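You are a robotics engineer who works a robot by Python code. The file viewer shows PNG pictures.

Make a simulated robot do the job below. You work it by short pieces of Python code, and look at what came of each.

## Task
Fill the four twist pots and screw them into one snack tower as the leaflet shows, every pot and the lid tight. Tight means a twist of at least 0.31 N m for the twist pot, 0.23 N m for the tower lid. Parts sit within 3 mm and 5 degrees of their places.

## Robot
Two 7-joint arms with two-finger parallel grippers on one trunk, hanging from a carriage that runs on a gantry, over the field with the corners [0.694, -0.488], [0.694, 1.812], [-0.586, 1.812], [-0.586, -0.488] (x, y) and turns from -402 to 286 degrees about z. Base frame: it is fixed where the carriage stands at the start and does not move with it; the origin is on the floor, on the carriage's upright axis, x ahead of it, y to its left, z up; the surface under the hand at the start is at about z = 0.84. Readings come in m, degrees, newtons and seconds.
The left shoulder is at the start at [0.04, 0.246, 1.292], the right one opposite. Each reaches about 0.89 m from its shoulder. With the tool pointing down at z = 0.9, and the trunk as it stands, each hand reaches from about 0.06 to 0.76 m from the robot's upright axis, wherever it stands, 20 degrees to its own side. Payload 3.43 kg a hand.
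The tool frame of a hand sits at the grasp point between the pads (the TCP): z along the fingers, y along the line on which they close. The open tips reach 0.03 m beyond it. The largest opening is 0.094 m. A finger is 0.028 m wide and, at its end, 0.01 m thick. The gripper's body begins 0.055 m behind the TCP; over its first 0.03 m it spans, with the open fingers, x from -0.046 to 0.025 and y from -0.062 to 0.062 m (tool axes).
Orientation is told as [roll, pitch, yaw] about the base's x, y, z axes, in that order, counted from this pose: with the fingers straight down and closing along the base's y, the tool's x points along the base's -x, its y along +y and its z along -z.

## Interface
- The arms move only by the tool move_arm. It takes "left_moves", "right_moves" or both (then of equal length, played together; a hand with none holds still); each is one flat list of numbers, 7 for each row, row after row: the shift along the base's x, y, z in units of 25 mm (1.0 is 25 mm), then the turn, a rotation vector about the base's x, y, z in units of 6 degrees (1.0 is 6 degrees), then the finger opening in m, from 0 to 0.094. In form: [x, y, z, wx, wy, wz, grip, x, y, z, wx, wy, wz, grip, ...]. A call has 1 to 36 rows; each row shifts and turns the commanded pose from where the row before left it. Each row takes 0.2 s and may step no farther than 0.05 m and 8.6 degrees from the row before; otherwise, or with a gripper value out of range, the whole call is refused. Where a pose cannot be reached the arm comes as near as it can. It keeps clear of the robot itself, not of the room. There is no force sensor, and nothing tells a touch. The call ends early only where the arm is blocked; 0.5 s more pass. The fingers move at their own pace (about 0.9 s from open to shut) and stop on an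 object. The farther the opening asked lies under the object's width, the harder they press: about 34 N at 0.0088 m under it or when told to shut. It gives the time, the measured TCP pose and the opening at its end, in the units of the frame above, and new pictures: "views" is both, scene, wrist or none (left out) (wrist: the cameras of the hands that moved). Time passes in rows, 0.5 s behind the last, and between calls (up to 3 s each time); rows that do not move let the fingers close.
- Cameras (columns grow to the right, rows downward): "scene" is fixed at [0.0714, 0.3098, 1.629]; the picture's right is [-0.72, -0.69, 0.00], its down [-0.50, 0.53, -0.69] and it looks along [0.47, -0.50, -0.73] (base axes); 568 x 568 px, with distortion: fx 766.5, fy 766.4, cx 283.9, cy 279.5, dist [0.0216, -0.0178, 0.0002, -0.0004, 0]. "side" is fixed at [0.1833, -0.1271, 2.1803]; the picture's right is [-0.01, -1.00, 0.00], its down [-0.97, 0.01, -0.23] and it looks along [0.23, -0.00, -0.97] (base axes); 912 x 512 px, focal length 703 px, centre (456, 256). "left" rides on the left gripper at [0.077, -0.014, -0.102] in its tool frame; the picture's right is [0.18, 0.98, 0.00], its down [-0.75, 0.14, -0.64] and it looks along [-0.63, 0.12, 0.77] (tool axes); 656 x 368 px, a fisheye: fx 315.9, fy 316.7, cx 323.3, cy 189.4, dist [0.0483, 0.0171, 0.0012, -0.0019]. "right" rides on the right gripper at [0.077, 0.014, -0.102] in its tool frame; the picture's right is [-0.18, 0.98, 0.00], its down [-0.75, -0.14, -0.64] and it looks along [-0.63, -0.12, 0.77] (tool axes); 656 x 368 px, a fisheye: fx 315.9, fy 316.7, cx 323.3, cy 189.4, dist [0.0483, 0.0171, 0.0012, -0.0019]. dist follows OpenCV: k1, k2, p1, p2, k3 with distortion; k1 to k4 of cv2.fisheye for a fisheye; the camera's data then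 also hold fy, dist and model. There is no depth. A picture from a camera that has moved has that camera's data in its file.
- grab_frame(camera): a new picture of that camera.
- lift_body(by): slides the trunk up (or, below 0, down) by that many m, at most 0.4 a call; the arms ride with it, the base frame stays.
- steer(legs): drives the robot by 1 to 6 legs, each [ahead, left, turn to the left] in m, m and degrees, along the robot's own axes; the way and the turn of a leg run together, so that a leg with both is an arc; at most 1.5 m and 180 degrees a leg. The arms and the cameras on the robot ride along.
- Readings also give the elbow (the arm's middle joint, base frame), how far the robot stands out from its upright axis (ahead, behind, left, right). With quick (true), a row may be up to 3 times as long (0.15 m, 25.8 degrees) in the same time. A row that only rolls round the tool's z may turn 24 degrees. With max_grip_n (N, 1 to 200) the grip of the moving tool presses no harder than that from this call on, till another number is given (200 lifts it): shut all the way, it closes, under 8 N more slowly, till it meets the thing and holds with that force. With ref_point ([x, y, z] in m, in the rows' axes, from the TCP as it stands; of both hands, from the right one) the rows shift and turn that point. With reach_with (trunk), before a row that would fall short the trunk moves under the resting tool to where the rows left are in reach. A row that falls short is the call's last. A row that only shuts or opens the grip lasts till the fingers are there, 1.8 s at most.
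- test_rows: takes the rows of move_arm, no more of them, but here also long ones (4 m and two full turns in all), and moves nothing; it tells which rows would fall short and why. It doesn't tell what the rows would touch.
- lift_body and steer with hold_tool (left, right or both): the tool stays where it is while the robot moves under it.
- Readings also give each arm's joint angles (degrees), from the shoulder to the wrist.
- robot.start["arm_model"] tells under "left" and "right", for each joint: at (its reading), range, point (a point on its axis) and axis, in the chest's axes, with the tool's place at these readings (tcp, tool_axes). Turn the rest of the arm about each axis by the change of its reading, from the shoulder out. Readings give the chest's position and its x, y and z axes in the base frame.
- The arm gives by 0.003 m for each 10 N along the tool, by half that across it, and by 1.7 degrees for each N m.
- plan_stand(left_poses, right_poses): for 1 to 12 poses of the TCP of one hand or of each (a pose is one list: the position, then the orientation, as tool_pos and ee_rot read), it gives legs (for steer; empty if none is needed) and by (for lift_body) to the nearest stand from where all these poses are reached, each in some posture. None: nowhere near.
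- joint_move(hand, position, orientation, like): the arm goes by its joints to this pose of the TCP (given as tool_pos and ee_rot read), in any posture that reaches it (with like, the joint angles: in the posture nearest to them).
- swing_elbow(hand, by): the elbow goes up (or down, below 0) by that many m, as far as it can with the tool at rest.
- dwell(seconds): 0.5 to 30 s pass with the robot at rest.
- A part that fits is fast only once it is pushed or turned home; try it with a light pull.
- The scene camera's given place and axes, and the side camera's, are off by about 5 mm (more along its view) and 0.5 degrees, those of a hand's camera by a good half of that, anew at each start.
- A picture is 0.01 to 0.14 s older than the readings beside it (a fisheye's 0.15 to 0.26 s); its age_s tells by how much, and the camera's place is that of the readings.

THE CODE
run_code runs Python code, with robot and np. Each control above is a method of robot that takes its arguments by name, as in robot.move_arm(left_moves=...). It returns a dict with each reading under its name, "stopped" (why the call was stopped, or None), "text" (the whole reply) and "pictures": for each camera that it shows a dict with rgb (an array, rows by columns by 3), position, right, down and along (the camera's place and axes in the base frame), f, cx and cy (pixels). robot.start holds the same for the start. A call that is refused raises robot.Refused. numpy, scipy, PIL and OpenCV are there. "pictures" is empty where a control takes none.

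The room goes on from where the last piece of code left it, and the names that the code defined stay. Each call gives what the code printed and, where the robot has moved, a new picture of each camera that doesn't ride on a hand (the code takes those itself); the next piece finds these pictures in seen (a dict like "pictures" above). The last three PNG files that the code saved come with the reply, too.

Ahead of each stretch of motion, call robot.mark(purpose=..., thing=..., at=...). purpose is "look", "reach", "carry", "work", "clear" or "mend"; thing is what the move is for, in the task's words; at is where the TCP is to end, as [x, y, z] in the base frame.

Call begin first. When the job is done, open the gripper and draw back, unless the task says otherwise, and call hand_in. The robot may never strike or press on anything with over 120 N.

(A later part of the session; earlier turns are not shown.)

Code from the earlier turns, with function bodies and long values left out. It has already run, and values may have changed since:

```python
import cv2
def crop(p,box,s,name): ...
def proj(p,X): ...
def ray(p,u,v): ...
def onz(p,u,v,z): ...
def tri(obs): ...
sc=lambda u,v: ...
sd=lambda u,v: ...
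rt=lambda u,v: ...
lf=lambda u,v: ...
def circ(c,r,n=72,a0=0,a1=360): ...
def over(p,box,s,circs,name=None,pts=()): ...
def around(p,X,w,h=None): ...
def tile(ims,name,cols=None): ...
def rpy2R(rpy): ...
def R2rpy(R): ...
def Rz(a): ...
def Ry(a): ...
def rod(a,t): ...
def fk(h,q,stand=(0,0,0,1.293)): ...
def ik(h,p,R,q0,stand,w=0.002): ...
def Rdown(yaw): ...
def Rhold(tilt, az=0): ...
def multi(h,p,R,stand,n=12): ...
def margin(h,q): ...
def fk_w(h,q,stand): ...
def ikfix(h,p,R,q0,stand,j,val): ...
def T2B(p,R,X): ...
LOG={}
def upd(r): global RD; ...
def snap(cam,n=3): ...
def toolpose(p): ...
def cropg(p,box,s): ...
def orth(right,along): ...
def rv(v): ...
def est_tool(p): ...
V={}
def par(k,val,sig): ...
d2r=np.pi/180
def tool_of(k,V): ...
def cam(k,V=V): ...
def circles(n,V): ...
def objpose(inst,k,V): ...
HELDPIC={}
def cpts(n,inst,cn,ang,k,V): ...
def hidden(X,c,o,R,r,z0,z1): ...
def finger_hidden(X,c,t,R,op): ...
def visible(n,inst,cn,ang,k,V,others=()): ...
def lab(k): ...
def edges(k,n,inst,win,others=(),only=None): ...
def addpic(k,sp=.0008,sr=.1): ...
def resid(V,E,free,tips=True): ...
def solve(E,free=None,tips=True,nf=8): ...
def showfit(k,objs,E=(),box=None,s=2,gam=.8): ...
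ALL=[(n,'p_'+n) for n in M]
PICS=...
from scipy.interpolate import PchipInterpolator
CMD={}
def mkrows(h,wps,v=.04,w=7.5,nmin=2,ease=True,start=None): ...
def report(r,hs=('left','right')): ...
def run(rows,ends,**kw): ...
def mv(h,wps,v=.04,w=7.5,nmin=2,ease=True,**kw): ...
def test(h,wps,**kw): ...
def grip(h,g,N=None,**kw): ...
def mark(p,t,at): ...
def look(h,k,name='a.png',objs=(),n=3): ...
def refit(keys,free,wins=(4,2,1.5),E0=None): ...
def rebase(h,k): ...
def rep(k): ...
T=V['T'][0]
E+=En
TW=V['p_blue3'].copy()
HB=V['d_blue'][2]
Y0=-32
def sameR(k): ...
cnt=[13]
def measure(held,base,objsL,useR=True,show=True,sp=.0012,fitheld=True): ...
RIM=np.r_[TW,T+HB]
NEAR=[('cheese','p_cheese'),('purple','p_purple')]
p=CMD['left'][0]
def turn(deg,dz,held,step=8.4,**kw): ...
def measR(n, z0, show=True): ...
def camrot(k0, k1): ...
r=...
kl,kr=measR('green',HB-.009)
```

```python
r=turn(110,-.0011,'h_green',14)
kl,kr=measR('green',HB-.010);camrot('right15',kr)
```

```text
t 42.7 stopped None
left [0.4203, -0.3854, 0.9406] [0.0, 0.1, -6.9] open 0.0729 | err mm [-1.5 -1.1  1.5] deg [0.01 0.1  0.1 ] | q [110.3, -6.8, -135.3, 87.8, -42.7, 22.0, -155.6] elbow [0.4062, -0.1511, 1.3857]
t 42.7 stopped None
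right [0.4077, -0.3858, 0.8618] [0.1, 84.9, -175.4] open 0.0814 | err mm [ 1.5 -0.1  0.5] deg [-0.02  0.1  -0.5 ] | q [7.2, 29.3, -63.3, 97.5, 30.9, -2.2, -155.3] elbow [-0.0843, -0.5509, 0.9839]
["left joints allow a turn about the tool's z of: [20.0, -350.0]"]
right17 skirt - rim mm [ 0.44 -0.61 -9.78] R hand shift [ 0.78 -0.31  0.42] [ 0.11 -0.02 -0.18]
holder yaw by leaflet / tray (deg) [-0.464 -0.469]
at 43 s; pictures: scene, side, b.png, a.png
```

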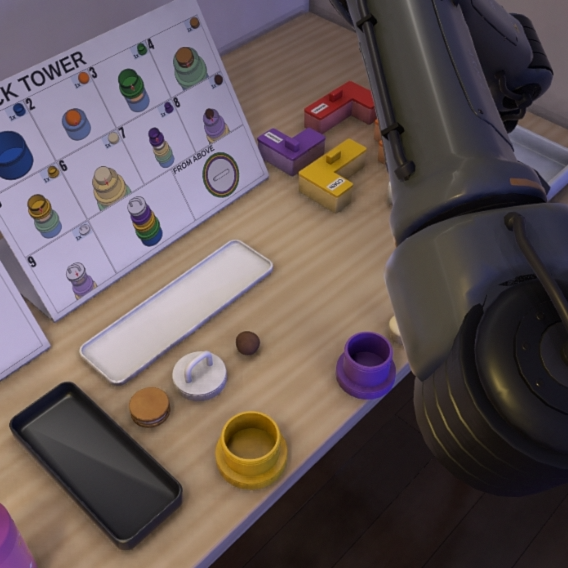

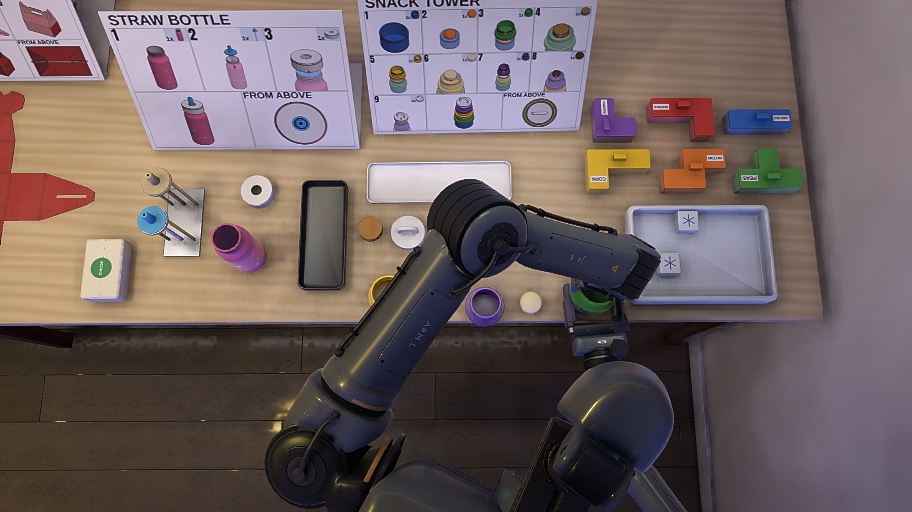

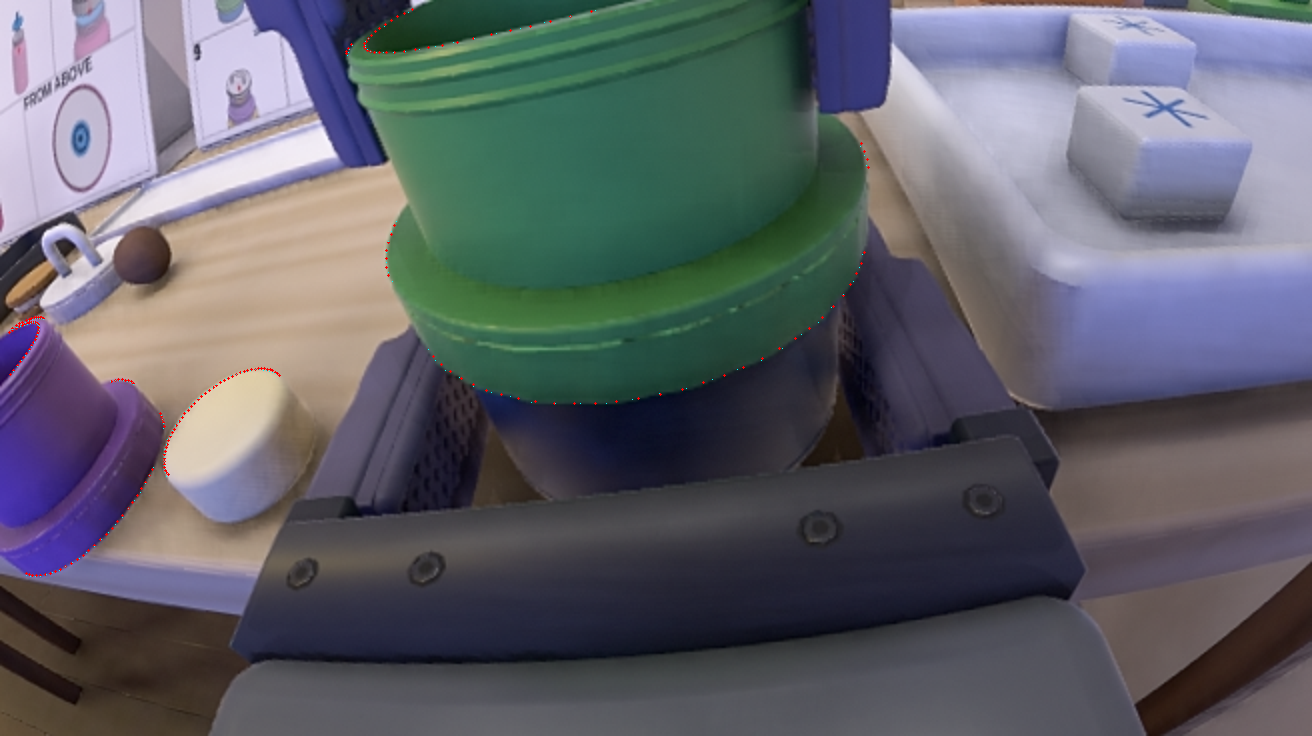

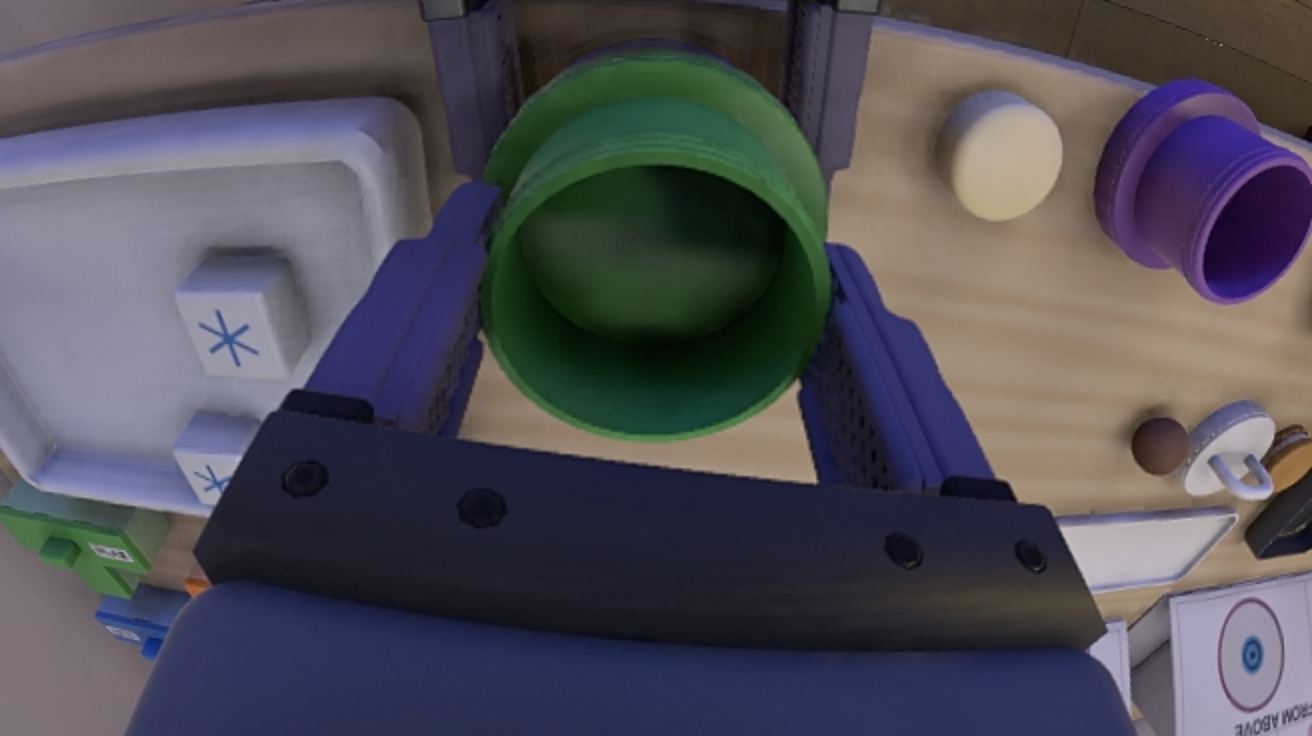

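```python
def rewind(deg,g,held,dz=0,N=12,step=22):
    p,R,_=CMD['left'];ax=p+R@np.r_[V[held][:2],0];n=int(np.ceil(deg/step));d=(ax+[0,0,dz]-p)/n
    rows=[np.r_[np.zeros(6),g]]+[np.r_[d/.025,0,0,deg/n/6,g] for i in range(n)]+[np.r_[np.zeros(6),g],np.zeros(7)]
    r=run({'left':rows},{'left':[p+d*n,Rz(deg)@R,0]},max_grip_n=N)
    par(held,[0,0,V[held][2]+dz,0,0],[.002,.0005,.002,.5*d2r,.5*d2r]);return r
def fitheld(held,k):
    PICS[k]=[held];En,SD=refit([k],[held[1]],wins=(6,3,1.5));print(held[1],V[held[1]]);return En
fitheld(('green','h_green'),kl)
r=rewind(180,.084,'h_green',dz=.0005);report(r,['right'])
kl,kr=measR('green',HB-.010);camrot('right15',kr);fitheld(('green','h_green'),kl);kr0=kr
```

```text
h_green [-0.0017  0.0003  0.059   0.0003  0.0008]
t 47.1 stopped None
left [0.4239, -0.3838, 0.9409] [0.3, -0.1, 172.8] open 0.0728 | err mm [0.3 0.4 1.3] deg [-0.29  0.14 -0.2 ] | q [94.1, 2.9, -111.5, 82.1, -69.2, 7.1, 8.4] elbow [0.4425, -0.1127, 1.3059]
t 47.1 stopped None
right [0.4075, -0.3861, 0.8631] [1.4, 85.0, -173.8] open 0.0814 | err mm [ 1.3 -0.4  1.8] deg [-0.12 -0.01 -0.19] | q [7.1, 29.3, -63.2, 97.5, 30.6, -1.9, -155.4] elbow [-0.085, -0.5511, 0.9864]
right18 skirt - rim mm [ -0.46  -0.05 -10.03] R hand shift [-0.17  0.11  0.26] [ 0.05 -0.02  0.06]
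holder yaw by leaflet / tray (deg) [-0.106 -0.249]
h_green [-0.0012 -0.0003  0.0573 -0.0043  0.0034]
at 47 s; pictures: scene, side, b.png, a.png
```

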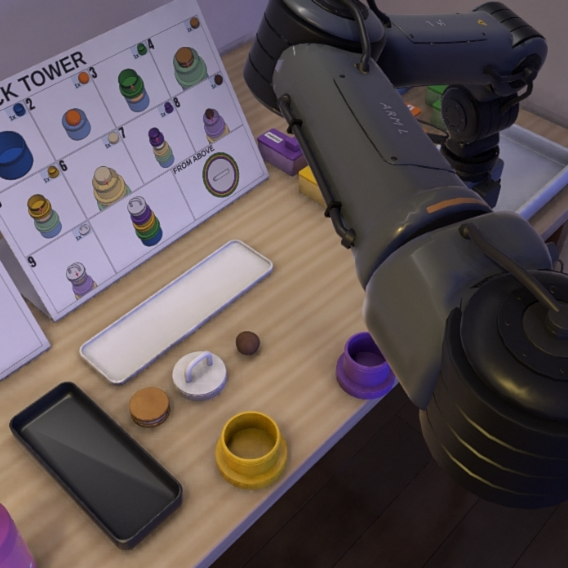

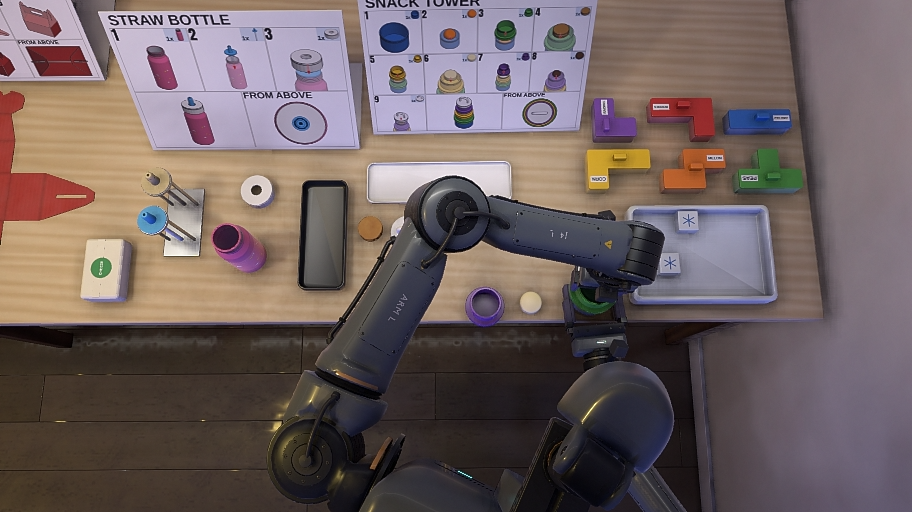

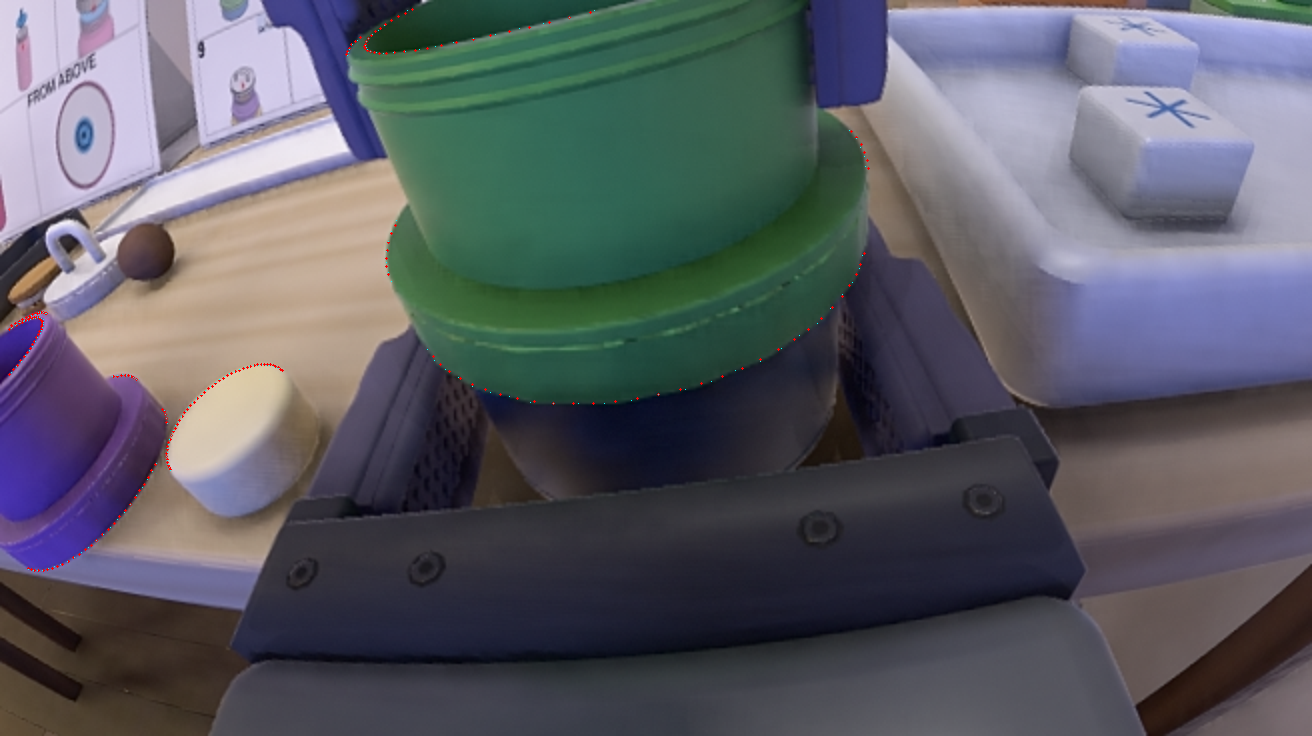

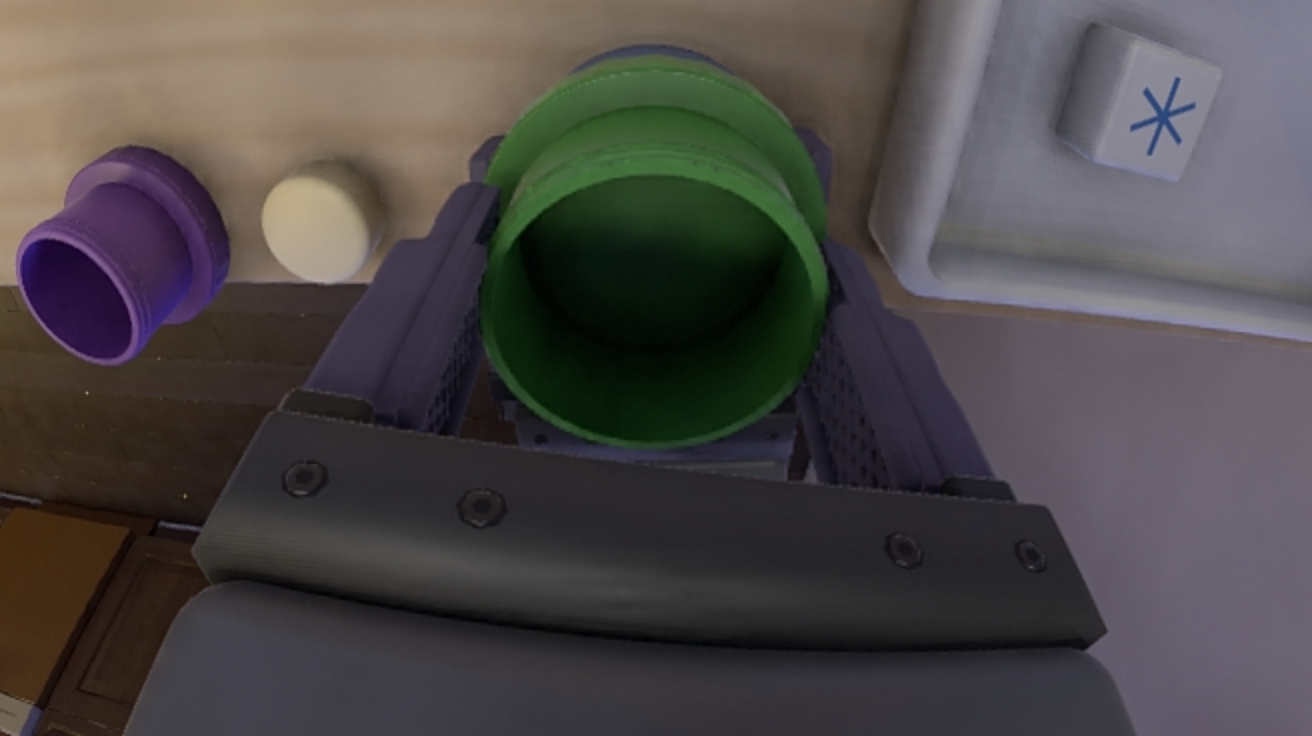

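```python
r=turn(90,-.001,'h_green',12)
kl,kr=measR('green',HB-.0105);camrot(kr0,kr)
```

```text
t 49.3 stopped None
left [0.4222, -0.3842, 0.9394] [0.1, -0.1, 84.0] open 0.0734 | err mm [0.2 0.7 0.8] deg [0.11 0.09 1.  ] | q [103.6, -2.1, -125.6, 85.4, -54.9, 16.4, -71.9] elbow [0.4255, -0.1344, 1.3503]
t 49.3 stopped None
right [0.4073, -0.386, 0.8614] [0.0, 85.1, -176.2] open 0.0814 | err mm [ 1.1 -0.3  0.1] deg [ 0.01 -0.1  -1.2 ] | q [6.7, 28.7, -63.1, 97.2, 31.7, -2.2, -155.8] elbow [-0.0876, -0.5477, 0.9845]
["left joints allow a turn about the tool's z of: [110.0, -260.0]"]
right19 skirt - rim mm [ -0.01   0.07 -10.75] R hand shift [ 0.01  0.04 -0.01] [-0.01  0.    0.  ]
holder yaw by leaflet / tray (deg) [-1.311 -0.955]
at 49 s; pictures: scene, side, b.png, a.png
```

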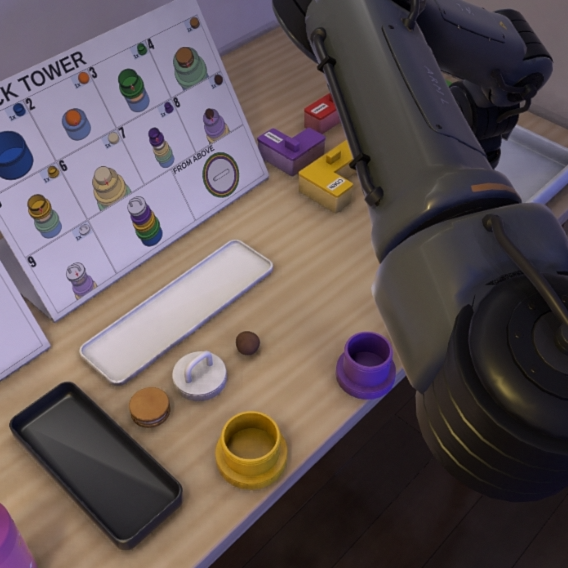

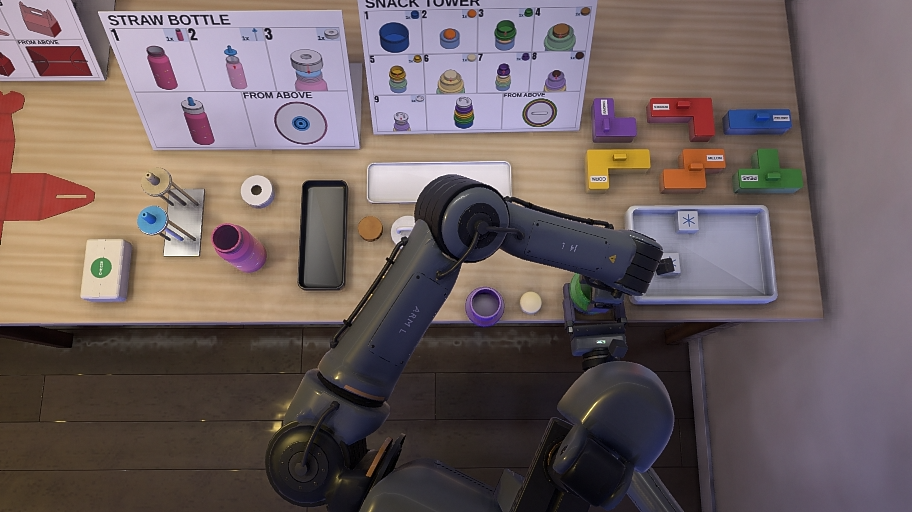

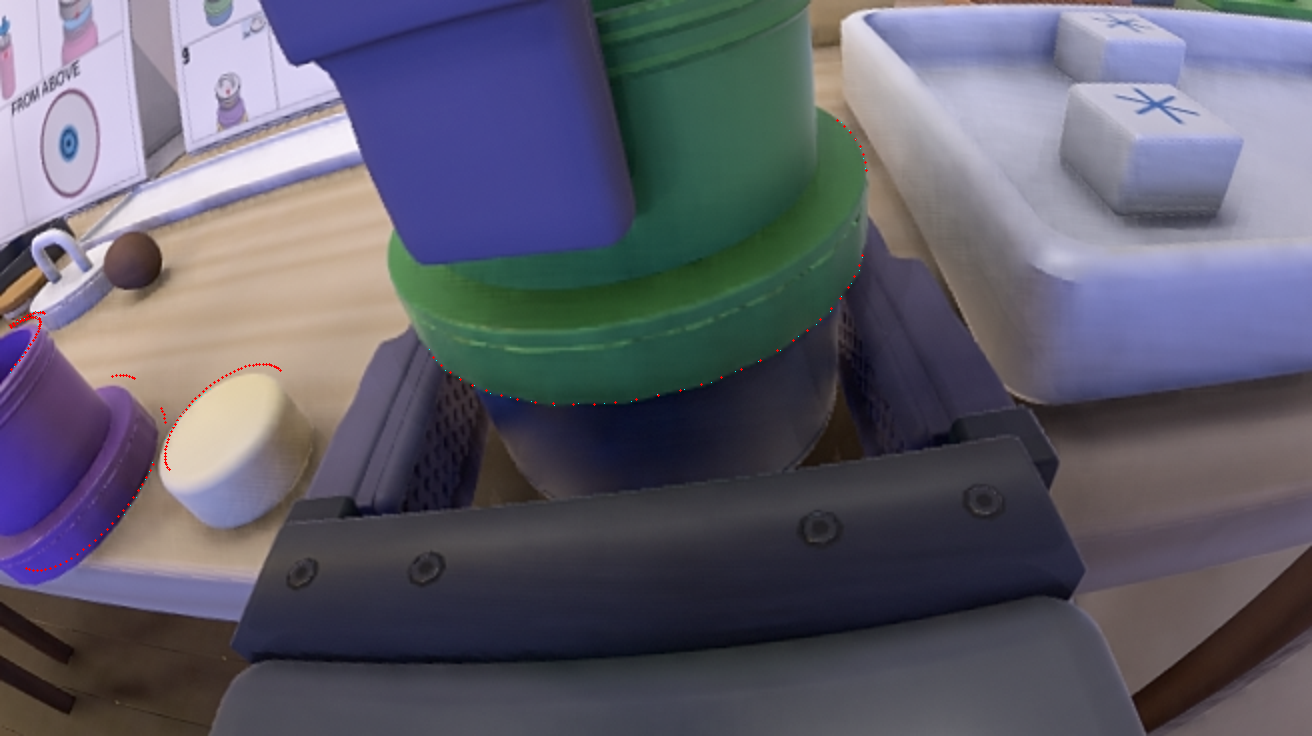

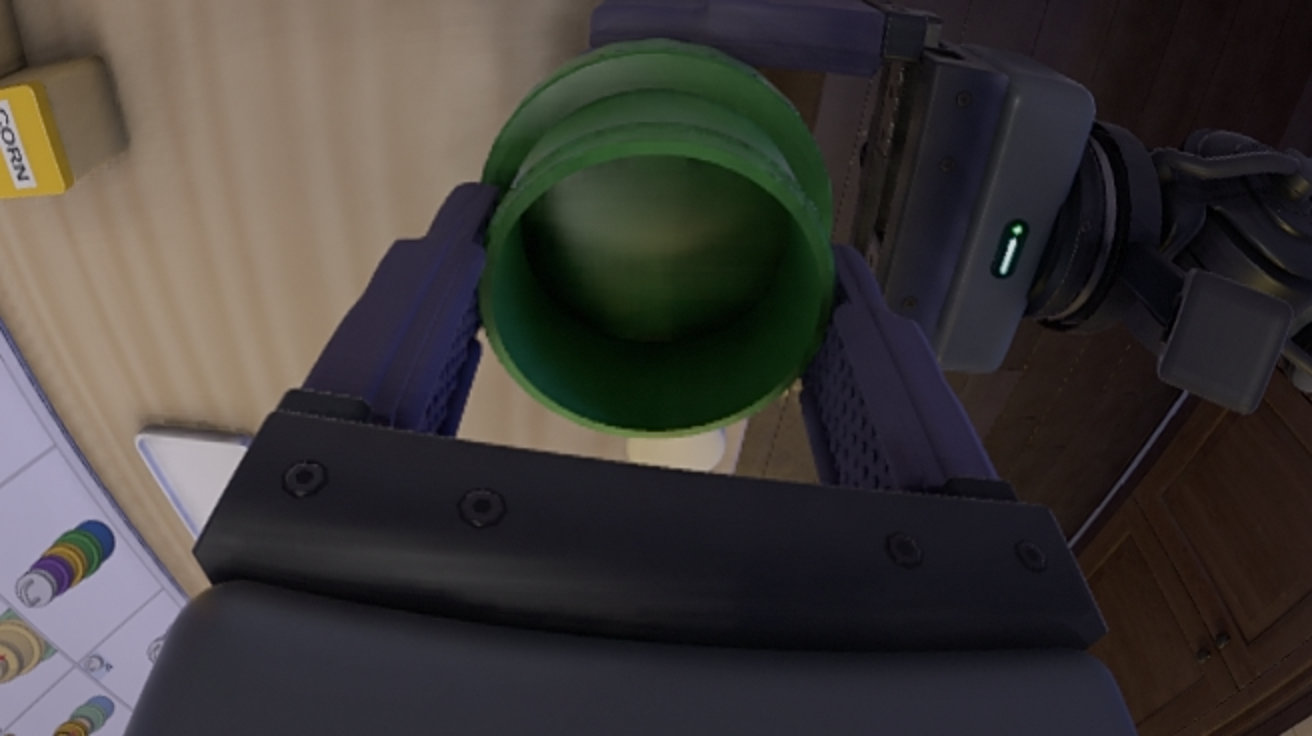

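```python
def Rpath(y0,y1,f): return Rdown(y0+(y1-y0)*f)
def mkrows2(wps,y0,v=.04,w=18,start=None):
    # left hand, fingers down; waypoints (pos, unwrapped yaw, opening[, speed])
    p0,Ra,g0=start or CMD['left'];Ps=[p0]+[np.array(x[0],float) for x in wps];Ys=[y0]+[x[1] for x in wps];Gs=[g0]+[x[2] for x in wps];s=[0]
    for i in range(1,len(Ps)):
        vv=wps[i-1][3] if len(wps[i-1])>3 else v;s.append(s[-1]+max(np.linalg.norm(Ps[i]-Ps[i-1])/vv,abs(Ys[i]-Ys[i-1])/w,.3))
    s=np.array(s);Y=np.c_[np.array(Ps),Ys];f=PchipInterpolator(s,Y);n=int(np.ceil(s[-1]+1.3))
    while True:
        wt=np.ones(n)
        if n>=3: wt[0]=wt[-1]=.45
        if n>=7: wt[0]=wt[-1]=.35;wt[1]=wt[-2]=.8
        t=np.r_[0,np.cumsum(wt)]/wt.sum()*s[-1];Z=f(t);G=np.interp(t,s,Gs);d=np.diff(Z,axis=0)
        if np.linalg.norm(d[:,:3],axis=1).max()<.049 and np.abs(d[:,3]).max()<(23.5 if w>8.6 else 8.55): break
        n+=1
    return np.c_[d[:,:3]/.025,np.zeros((n,2)),d[:,3]/6,np.clip(G[1:],0,.094)],[Ps[-1].copy(),Rdown(Ys[-1]),Gs[-1]],Z
YAW=[-277.]
def go(wps,v=.04,w=18,**kw):
    try:
        rows,end,Z=mkrows2(wps,YAW[0],v,w);r=run({'left':rows},{'left':end},**kw)
    except robot.Refused as ex:
        print('refused',ex);rows,end,Z=mkrows2(wps,YAW[0],v,8);r=run({'left':rows},{'left':end},**kw)
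    YAW[0]=wps[-1][1];return r
print(R2rpy(CMD['left'][1]))
p=CMD['left'][0];mark('clear','green twist pot',p+[0,0,.045])
r=grip('left',.088);report(r,['right'])
kl,kr=measR('green',HB-.0105,show=False);camrot(kr0,kr)
BI=np.r_[V['p_bis'],T+.038]
mark('reach','biscuit',BI)
wp=[(p+[0,0,.035],-275,.088,.022),(p+[.015,.05,.058],-250,.085),(BI+[-.025,-.08,.10],-115,.07),(BI+[0,0,.045],-90,.066,.028)]
print(mkrows2(wp,YAW[0])[2])
r=go(wp)
look('left','left21','a.png',[o for o in ALL if o[0] in('bis','lid','yellow')])
```

```text
[ 0.  0. 83.]
t 49.9 stopped None
left [0.4222, -0.3842, 0.9393] [0.1, -0.1, 83.1] open 0.0884 | err mm [0.2 0.7 0.7] deg [0.11 0.09 0.1 ] | q [103.7, -2.2, -125.8, 85.4, -54.7, 16.5, -72.8] elbow [0.4256, -0.1321, 1.3527]
t 49.9 stopped None
right [0.4073, -0.3852, 0.8608] [0.3, 85.2, -174.8] open 0.0814 | err mm [ 1.1  0.5 -0.5] deg [-0.01 -0.2  -0.1 ] | q [7.1, 29.3, -63.2, 97.4, 30.6, -1.7, -155.2] elbow [-0.085, -0.5503, 0.986]
right20 skirt - rim mm [ -0.15   0.09 -10.5 ] R hand shift [-0.09  0.09  0.21] [0.06 0.   0.03]
holder yaw by leaflet / tray (deg) [-0.032  0.054]
[[   0.422    -0.3849    0.9386 -277.    ]
 [   0.422    -0.3849    0.9472 -276.8947]
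 [   0.422    -0.3849    0.965  -275.9187]
 [   0.4257   -0.3724    0.9854 -268.2006]
 [   0.4385   -0.3297    0.9966 -247.4893]
 [   0.4501   -0.2912    0.9961 -228.8367]
 [   0.4624   -0.2503    0.995  -209.0592]
 [   0.475    -0.2084    0.9932 -188.9534]
 [   0.4876   -0.1666    0.9908 -169.3161]
 [   0.4997   -0.1264    0.9879 -150.9438]
 [   0.5111   -0.089     0.9843 -134.6334]
 [   0.5212   -0.0558    0.9802 -121.1813]
 [   0.5299   -0.0276    0.9748 -111.0998]
 [   0.5376   -0.0028    0.9627 -102.644 ]
 [   0.5445    0.0193    0.9452  -95.6761]
 [   0.5494    0.0349    0.9295  -91.4307]
 [   0.5514    0.0411    0.9226  -90.    ]]
refused row 4 steps farther than a row can; nothing moved
t 56.5 stopped None
left [0.5498, 0.0416, 0.9223] [0.1, -0.3, -90.1] open 0.0664 | err mm [-1.6  0.5 -0.3] deg [-0.3 -0.1 -0.1] | q [99.5, 69.9, -121.5, 107.1, -67.2, -3.4, 61.2] elbow [0.4053, 0.258, 1.2997]
at 57 s; pictures: scene, side, a.png
```

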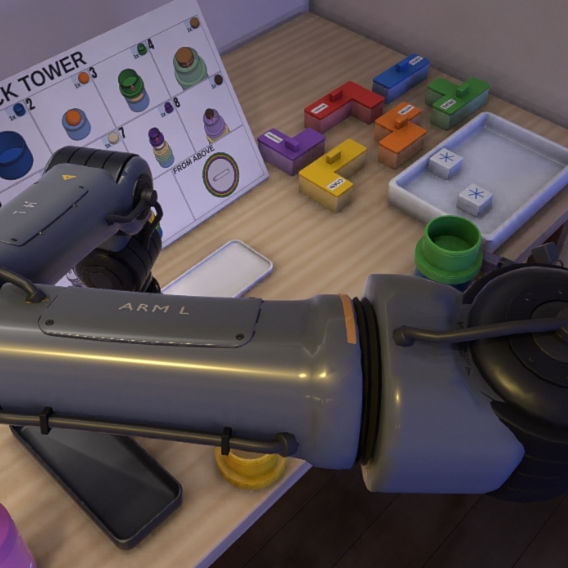

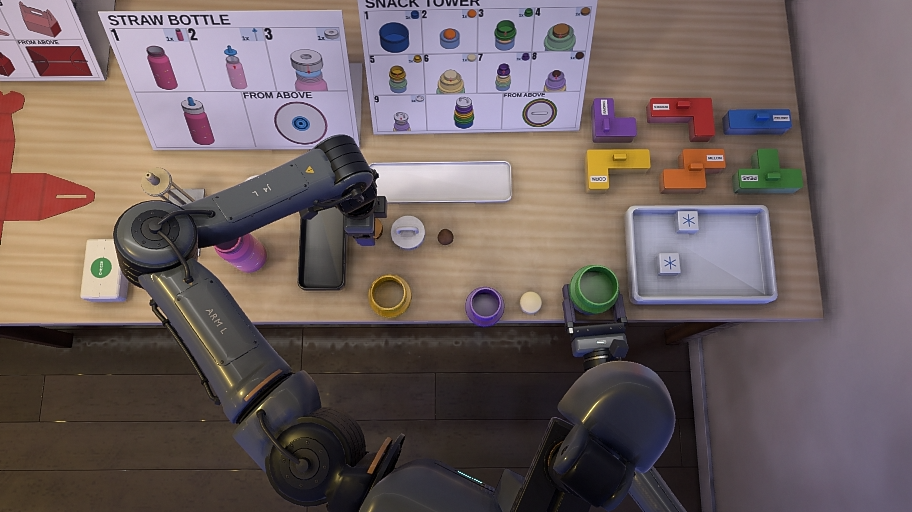

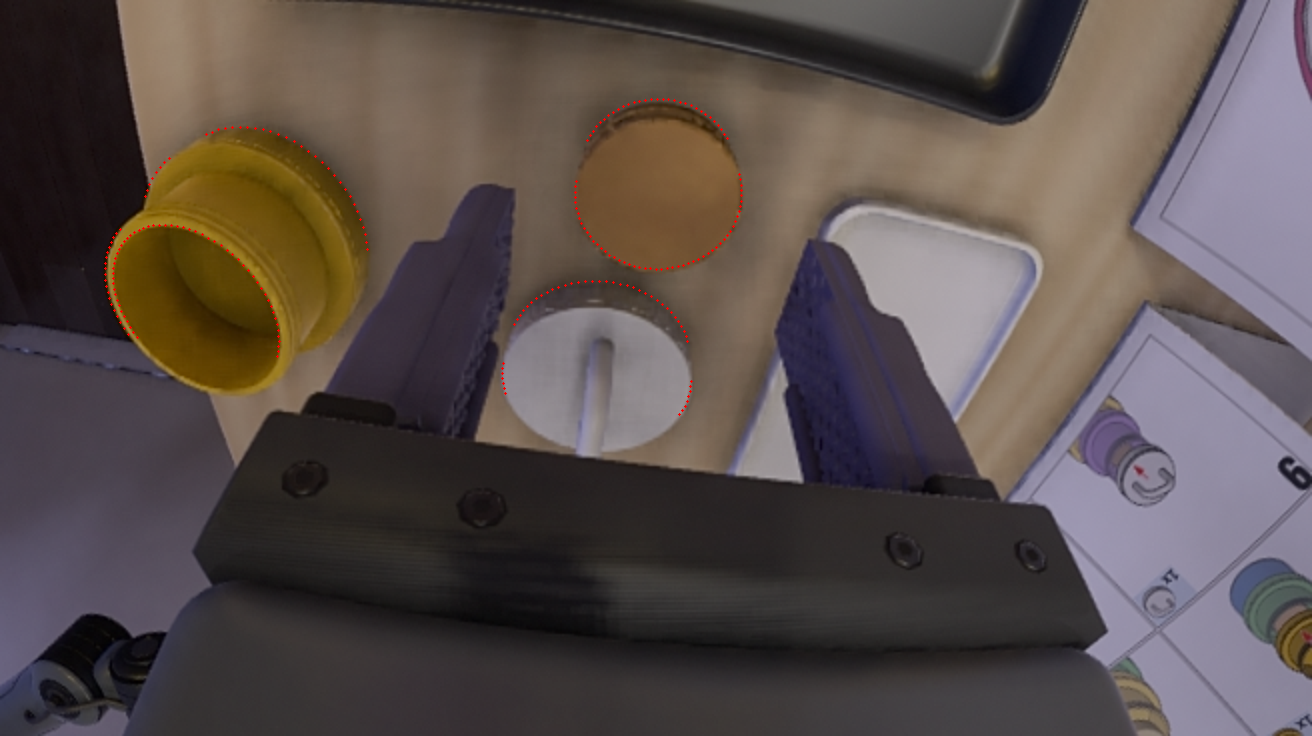

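```python
for c in('scene','side'): LOG[c+'21']=snap(c,3)
PICS['left21']=[o for o in ALL if o[0] in('bis','lid','yellow')]
En,SD=refit(['left21'],['e_left21','p_bis','p_lid','p_yellow'],wins=(3,2,1.5),E0=[e for e in E if e[2] in('p_bis','p_lid','p_yellow')]);E+=En;rep('left21')
print(V['p_bis'],V['p_lid'],V['p_yellow'])
par('t_green',[TW[0],TW[1],HB-.0103],[.002,.002,.001]);PICS['scene21']=PICS['side21']=[('green','t_green')]
En,SD=refit(['scene21','side21'],['t_green'],wins=(2,1.5));print('tower by fixed cameras',V['t_green'],TW,HB-.0103)
rebase('left','left21')
BI=np.r_[V['p_bis'],T+.0372]
r=go([(BI,-90,.062,.018)])
r=grip('left',0,8)
look('left','left22','a.png',[o for o in ALL if o[0] in('bis','lid','yellow')])
```

```text
left21 fit [0.5496 0.0413 0.9226] [  0.03  -0.19 -89.98] fit-cmd [-1.8  0.2  0. ] read-cmd [-1.6 -0.5  0.1]
[0.5514 0.041 ] [ 0.5433 -0.0328] [0.4173 0.0007]
tower by fixed cameras [ 0.4215 -0.3848  0.0421] [ 0.4209 -0.3848] 0.04255150851211162
t 57.9 stopped None
left [0.5532, 0.04, 0.8783] [0.2, -0.4, -90.1] open 0.0627 | err mm [ 1.8 -1.   1.5] deg [-0.4 -0.2 -0.1] | q [93.1, 67.2, -122.3, 102.5, -60.6, -4.9, 59.3] elbow [0.4163, 0.2473, 1.2861]
t 59.3 stopped None
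left [0.5532, 0.0399, 0.8782] [0.2, -0.4, -90.1] open 0.0472 | err mm [ 1.8 -1.1  1.4] deg [-0.4 -0.2 -0.1] | q [93.1, 67.2, -122.3, 102.5, -60.5, -4.9, 59.3] elbow [0.4163, 0.2473, 1.2861]
at 59 s; pictures: scene, side, a.png
```

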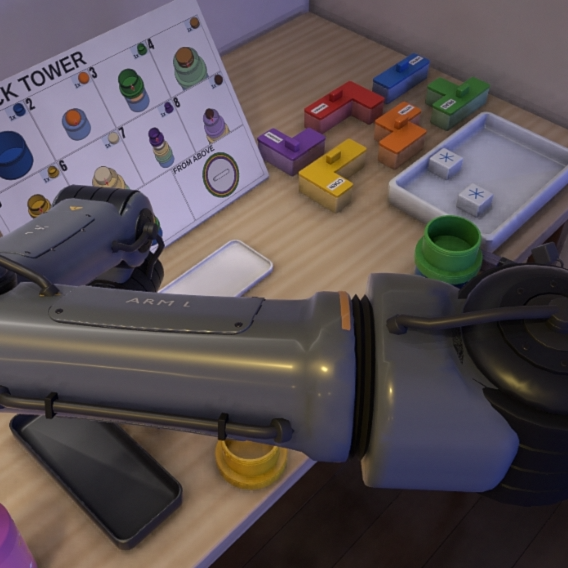

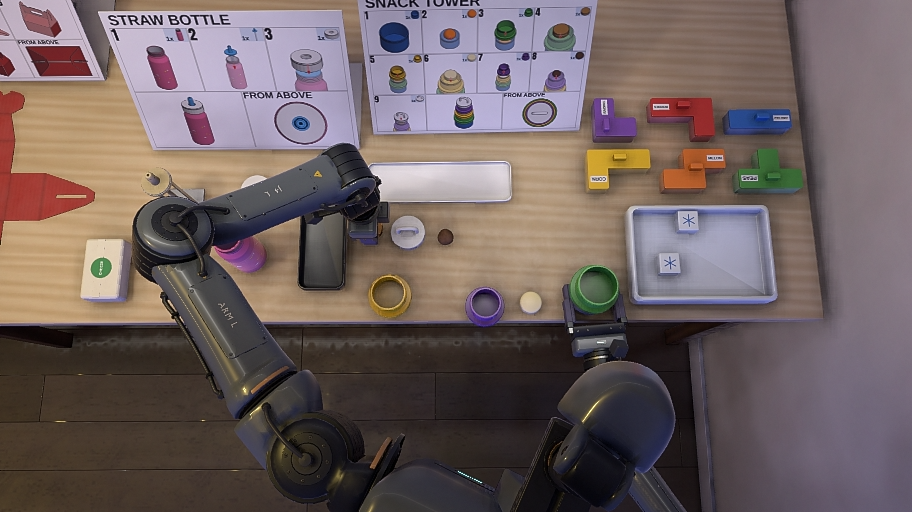

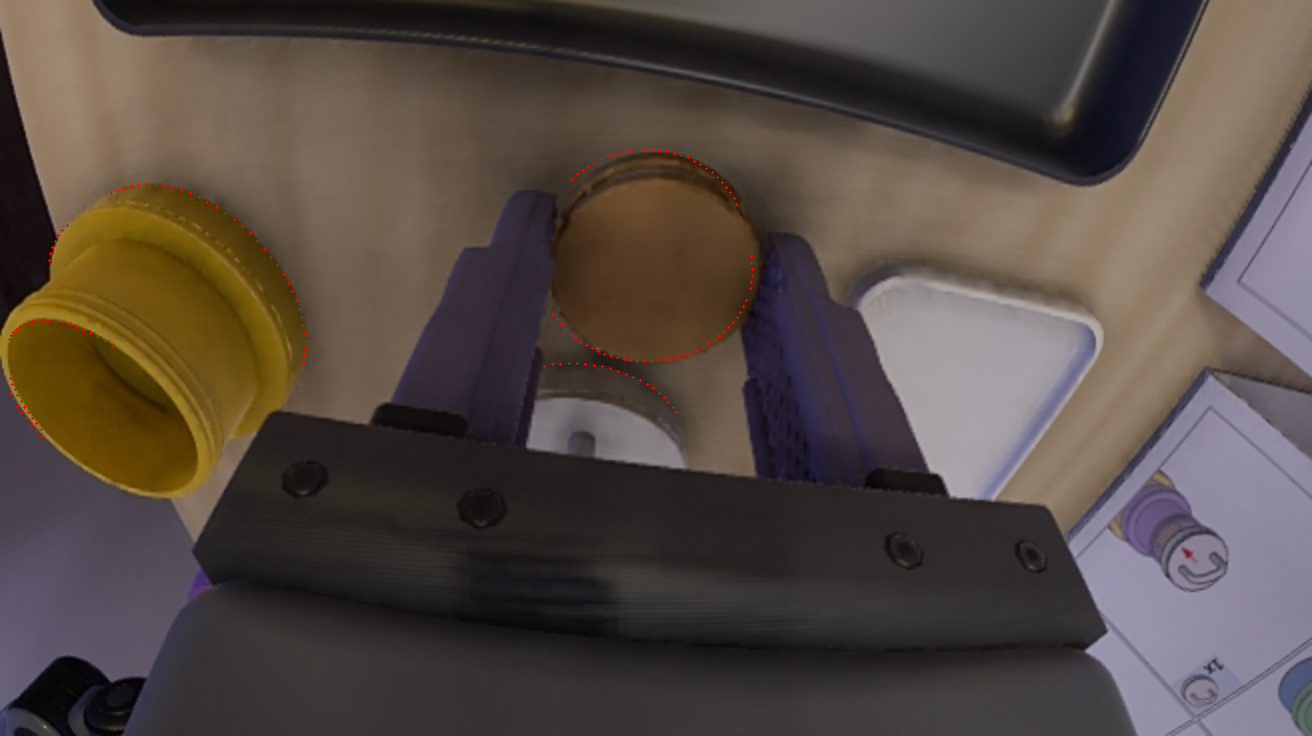

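```python
TW=np.array([.4211,-.3848]);ZG=T+.0424+V['d_green'][2];print(ZG)
p=CMD['left'][0];D=np.r_[TW,ZG+.029+.0035]
mark('carry','biscuit',D)
wp=[(p+[-.002,-.004,.045],-90,0,.028),(p+[-.03,-.09,.105],-82,0),(D+[.015,.05,.038],-47,0),(D+[0,.002,.02],-42,0,.028),(D,-42,0,.012)]
print(mkrows2(wp,YAW[0],w=8)[2])
r=go(wp,w=8)
TG=[('green','t_green')]
look('left','left23','a.png',TG+NEAR)
PICS['left23']=TG+NEAR;En,SD=refit(['left23'],['e_left23'],wins=(5,3,1.5));rep('left23');showfit('left23',TG+NEAR,En).save('a.png')
```

```text
0.9319230684032797
[[  0.5514   0.041    0.8768 -90.    ]
 [  0.5513   0.0407   0.8872 -90.    ]
 [  0.5503   0.0388   0.9099 -90.    ]
 [  0.5467   0.0294   0.9363 -89.4637]
 [  0.5359  -0.0035   0.9632 -86.4687]
 [  0.5232  -0.0435   0.9807 -82.5587]
 [  0.512   -0.0796   0.9863 -78.684 ]
 [  0.5001  -0.1189   0.9908 -74.0367]
 [  0.4878  -0.1601   0.9946 -68.8821]
 [  0.4755  -0.202    0.9977 -63.5141]
 [  0.4635  -0.243    1.     -58.2261]
 [  0.4521  -0.2816   1.0015 -53.3118]
 [  0.4417  -0.3166   1.0023 -49.0647]
 [  0.432   -0.3479   1.001  -45.5836]
 [  0.4227  -0.3771   0.9902 -42.5163]
 [  0.4211  -0.3838   0.9787 -42.    ]
 [  0.4211  -0.3847   0.969  -42.    ]
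 [  0.4211  -0.3848   0.9644 -42.    ]]
t 63.1 stopped None
left [0.4237, -0.3857, 0.9643] [0.2, -0.1, -42.2] open 0.0469 | err mm [ 2.6 -0.9 -0.1] deg [ 0.08 -0.21 -0.2 ] | q [97.7, 2.8, -111.5, 84.1, -69.8, 9.5, 155.1] elbow [0.4437, -0.1136, 1.3208]
left23 fit [ 0.4227 -0.3848  0.9649] [  0.17  -0.12 -42.2 ] fit-cmd [ 1.6 -0.   0.5] read-cmd [ 1.7 -1.1 -0.4]
at 63 s; pictures: scene, side, a.png
```

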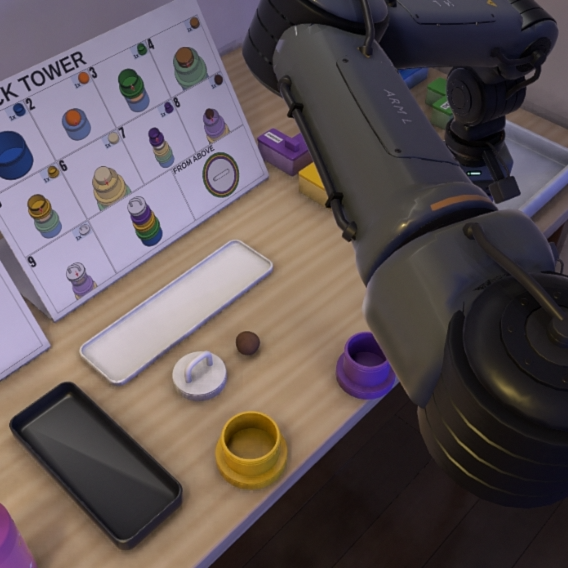

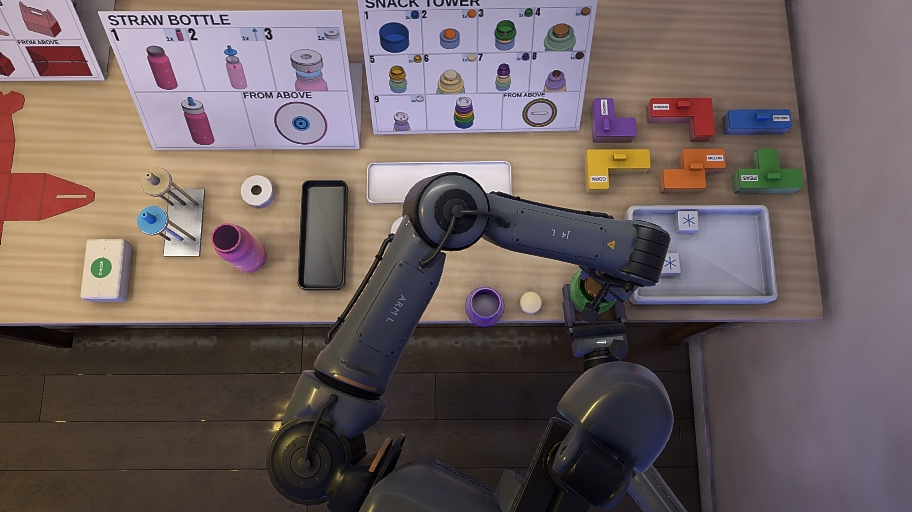

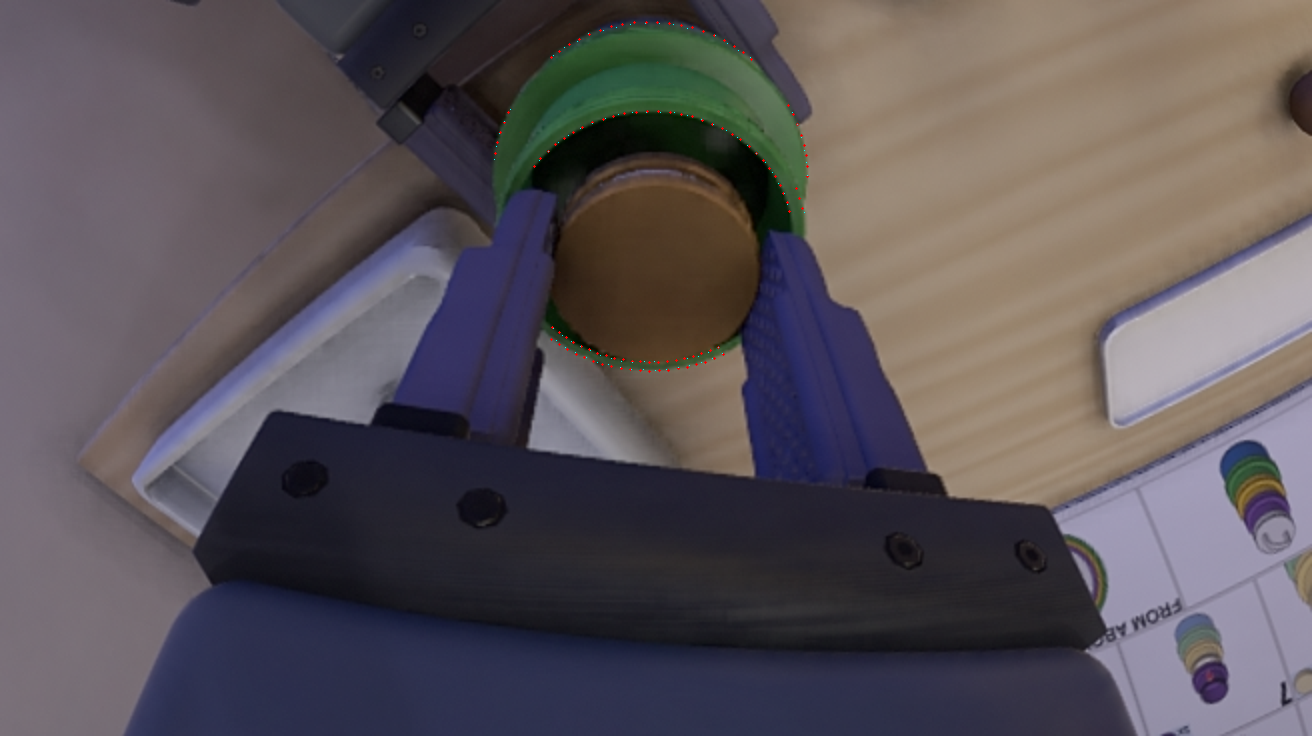

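```python
mark('clear','biscuit',CMD['left'][0])
r=grip('left',.06)
look('left','left24',None);showfit('left24',[],[],(200,0,460,230),4,.55).save('a.png')
```

```text
t 63.9 stopped None
left [0.4236, -0.3858, 0.9642] [0.2, -0.1, -42.3] open 0.0599 | err mm [ 2.5 -1.  -0.2] deg [ 0.08 -0.21 -0.3 ] | q [97.7, 2.8, -111.5, 84.2, -69.8, 9.5, 155.1] elbow [0.4437, -0.1136, 1.3208]
at 64 s; pictures: scene, side, a.png
```

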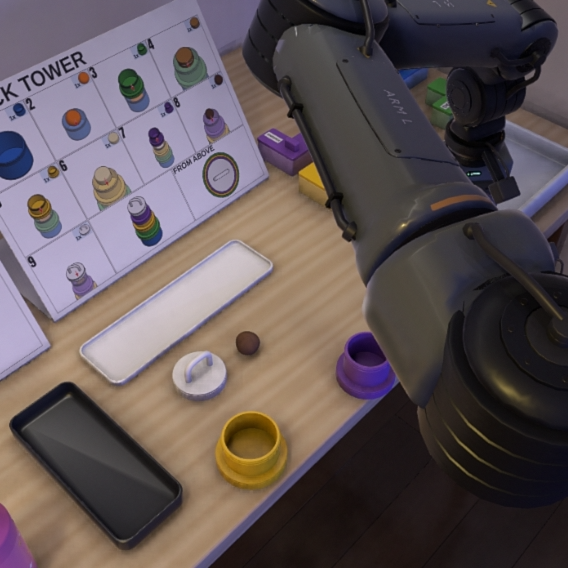

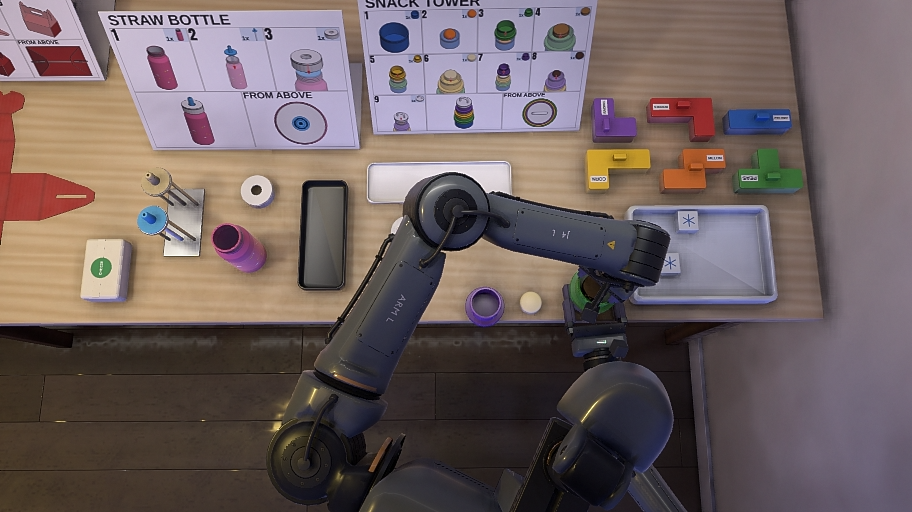

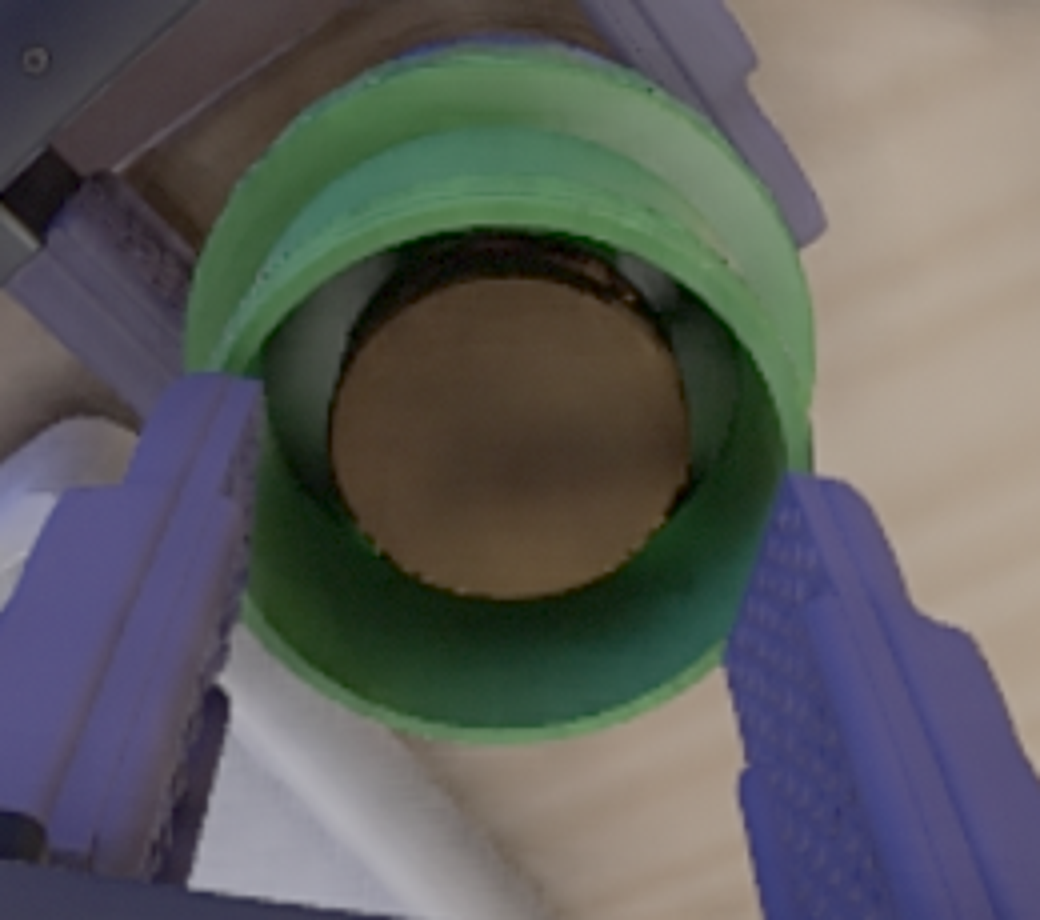

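```python
p=CMD['left'][0];YP=np.r_[V['p_yellow'],T+V['d_yellow'][2]-.019+.029]
mark('reach','yellow twist pot',YP)
wp=[(p+[0,.012,.018],-42,.065,.02),(p+[0,.12,.024],-39,.075),(YP+[0,-.04,.06],-31,.086),(YP+[0,0,.036],-30,.086,.025)]
r=go(wp,w=8)
for c in('scene','side'): LOG[c+'25']=snap(c,3)
OY=[o for o in ALL if o[0] in('lid','yellow')]
look('left','left25',None);PICS['left25']=OY;En,SD=refit(['left25'],['e_left25'],wins=(5,3,1.5));rep('left25');showfit('left25',OY,En).save('a.png')
```

```text
t 67.1 stopped None
left [0.4172, 0.0004, 0.9326] [0.0, -0.1, -30.4] open 0.086 | err mm [-0.1 -0.3  0.6] deg [-0.05 -0.09 -0.4 ] | q [102.3, 70.6, -125.7, 133.1, -69.1, -13.1, 144.2] elbow [0.4027, 0.2673, 1.3044]
left25 fit [0.4175 0.0003 0.9314] [ -0.05  -0.03 -30.35] fit-cmd [ 0.1 -0.4 -0.6] read-cmd [ 0.  -0.1 -0.2]
at 67 s; pictures: scene, side, a.png
```

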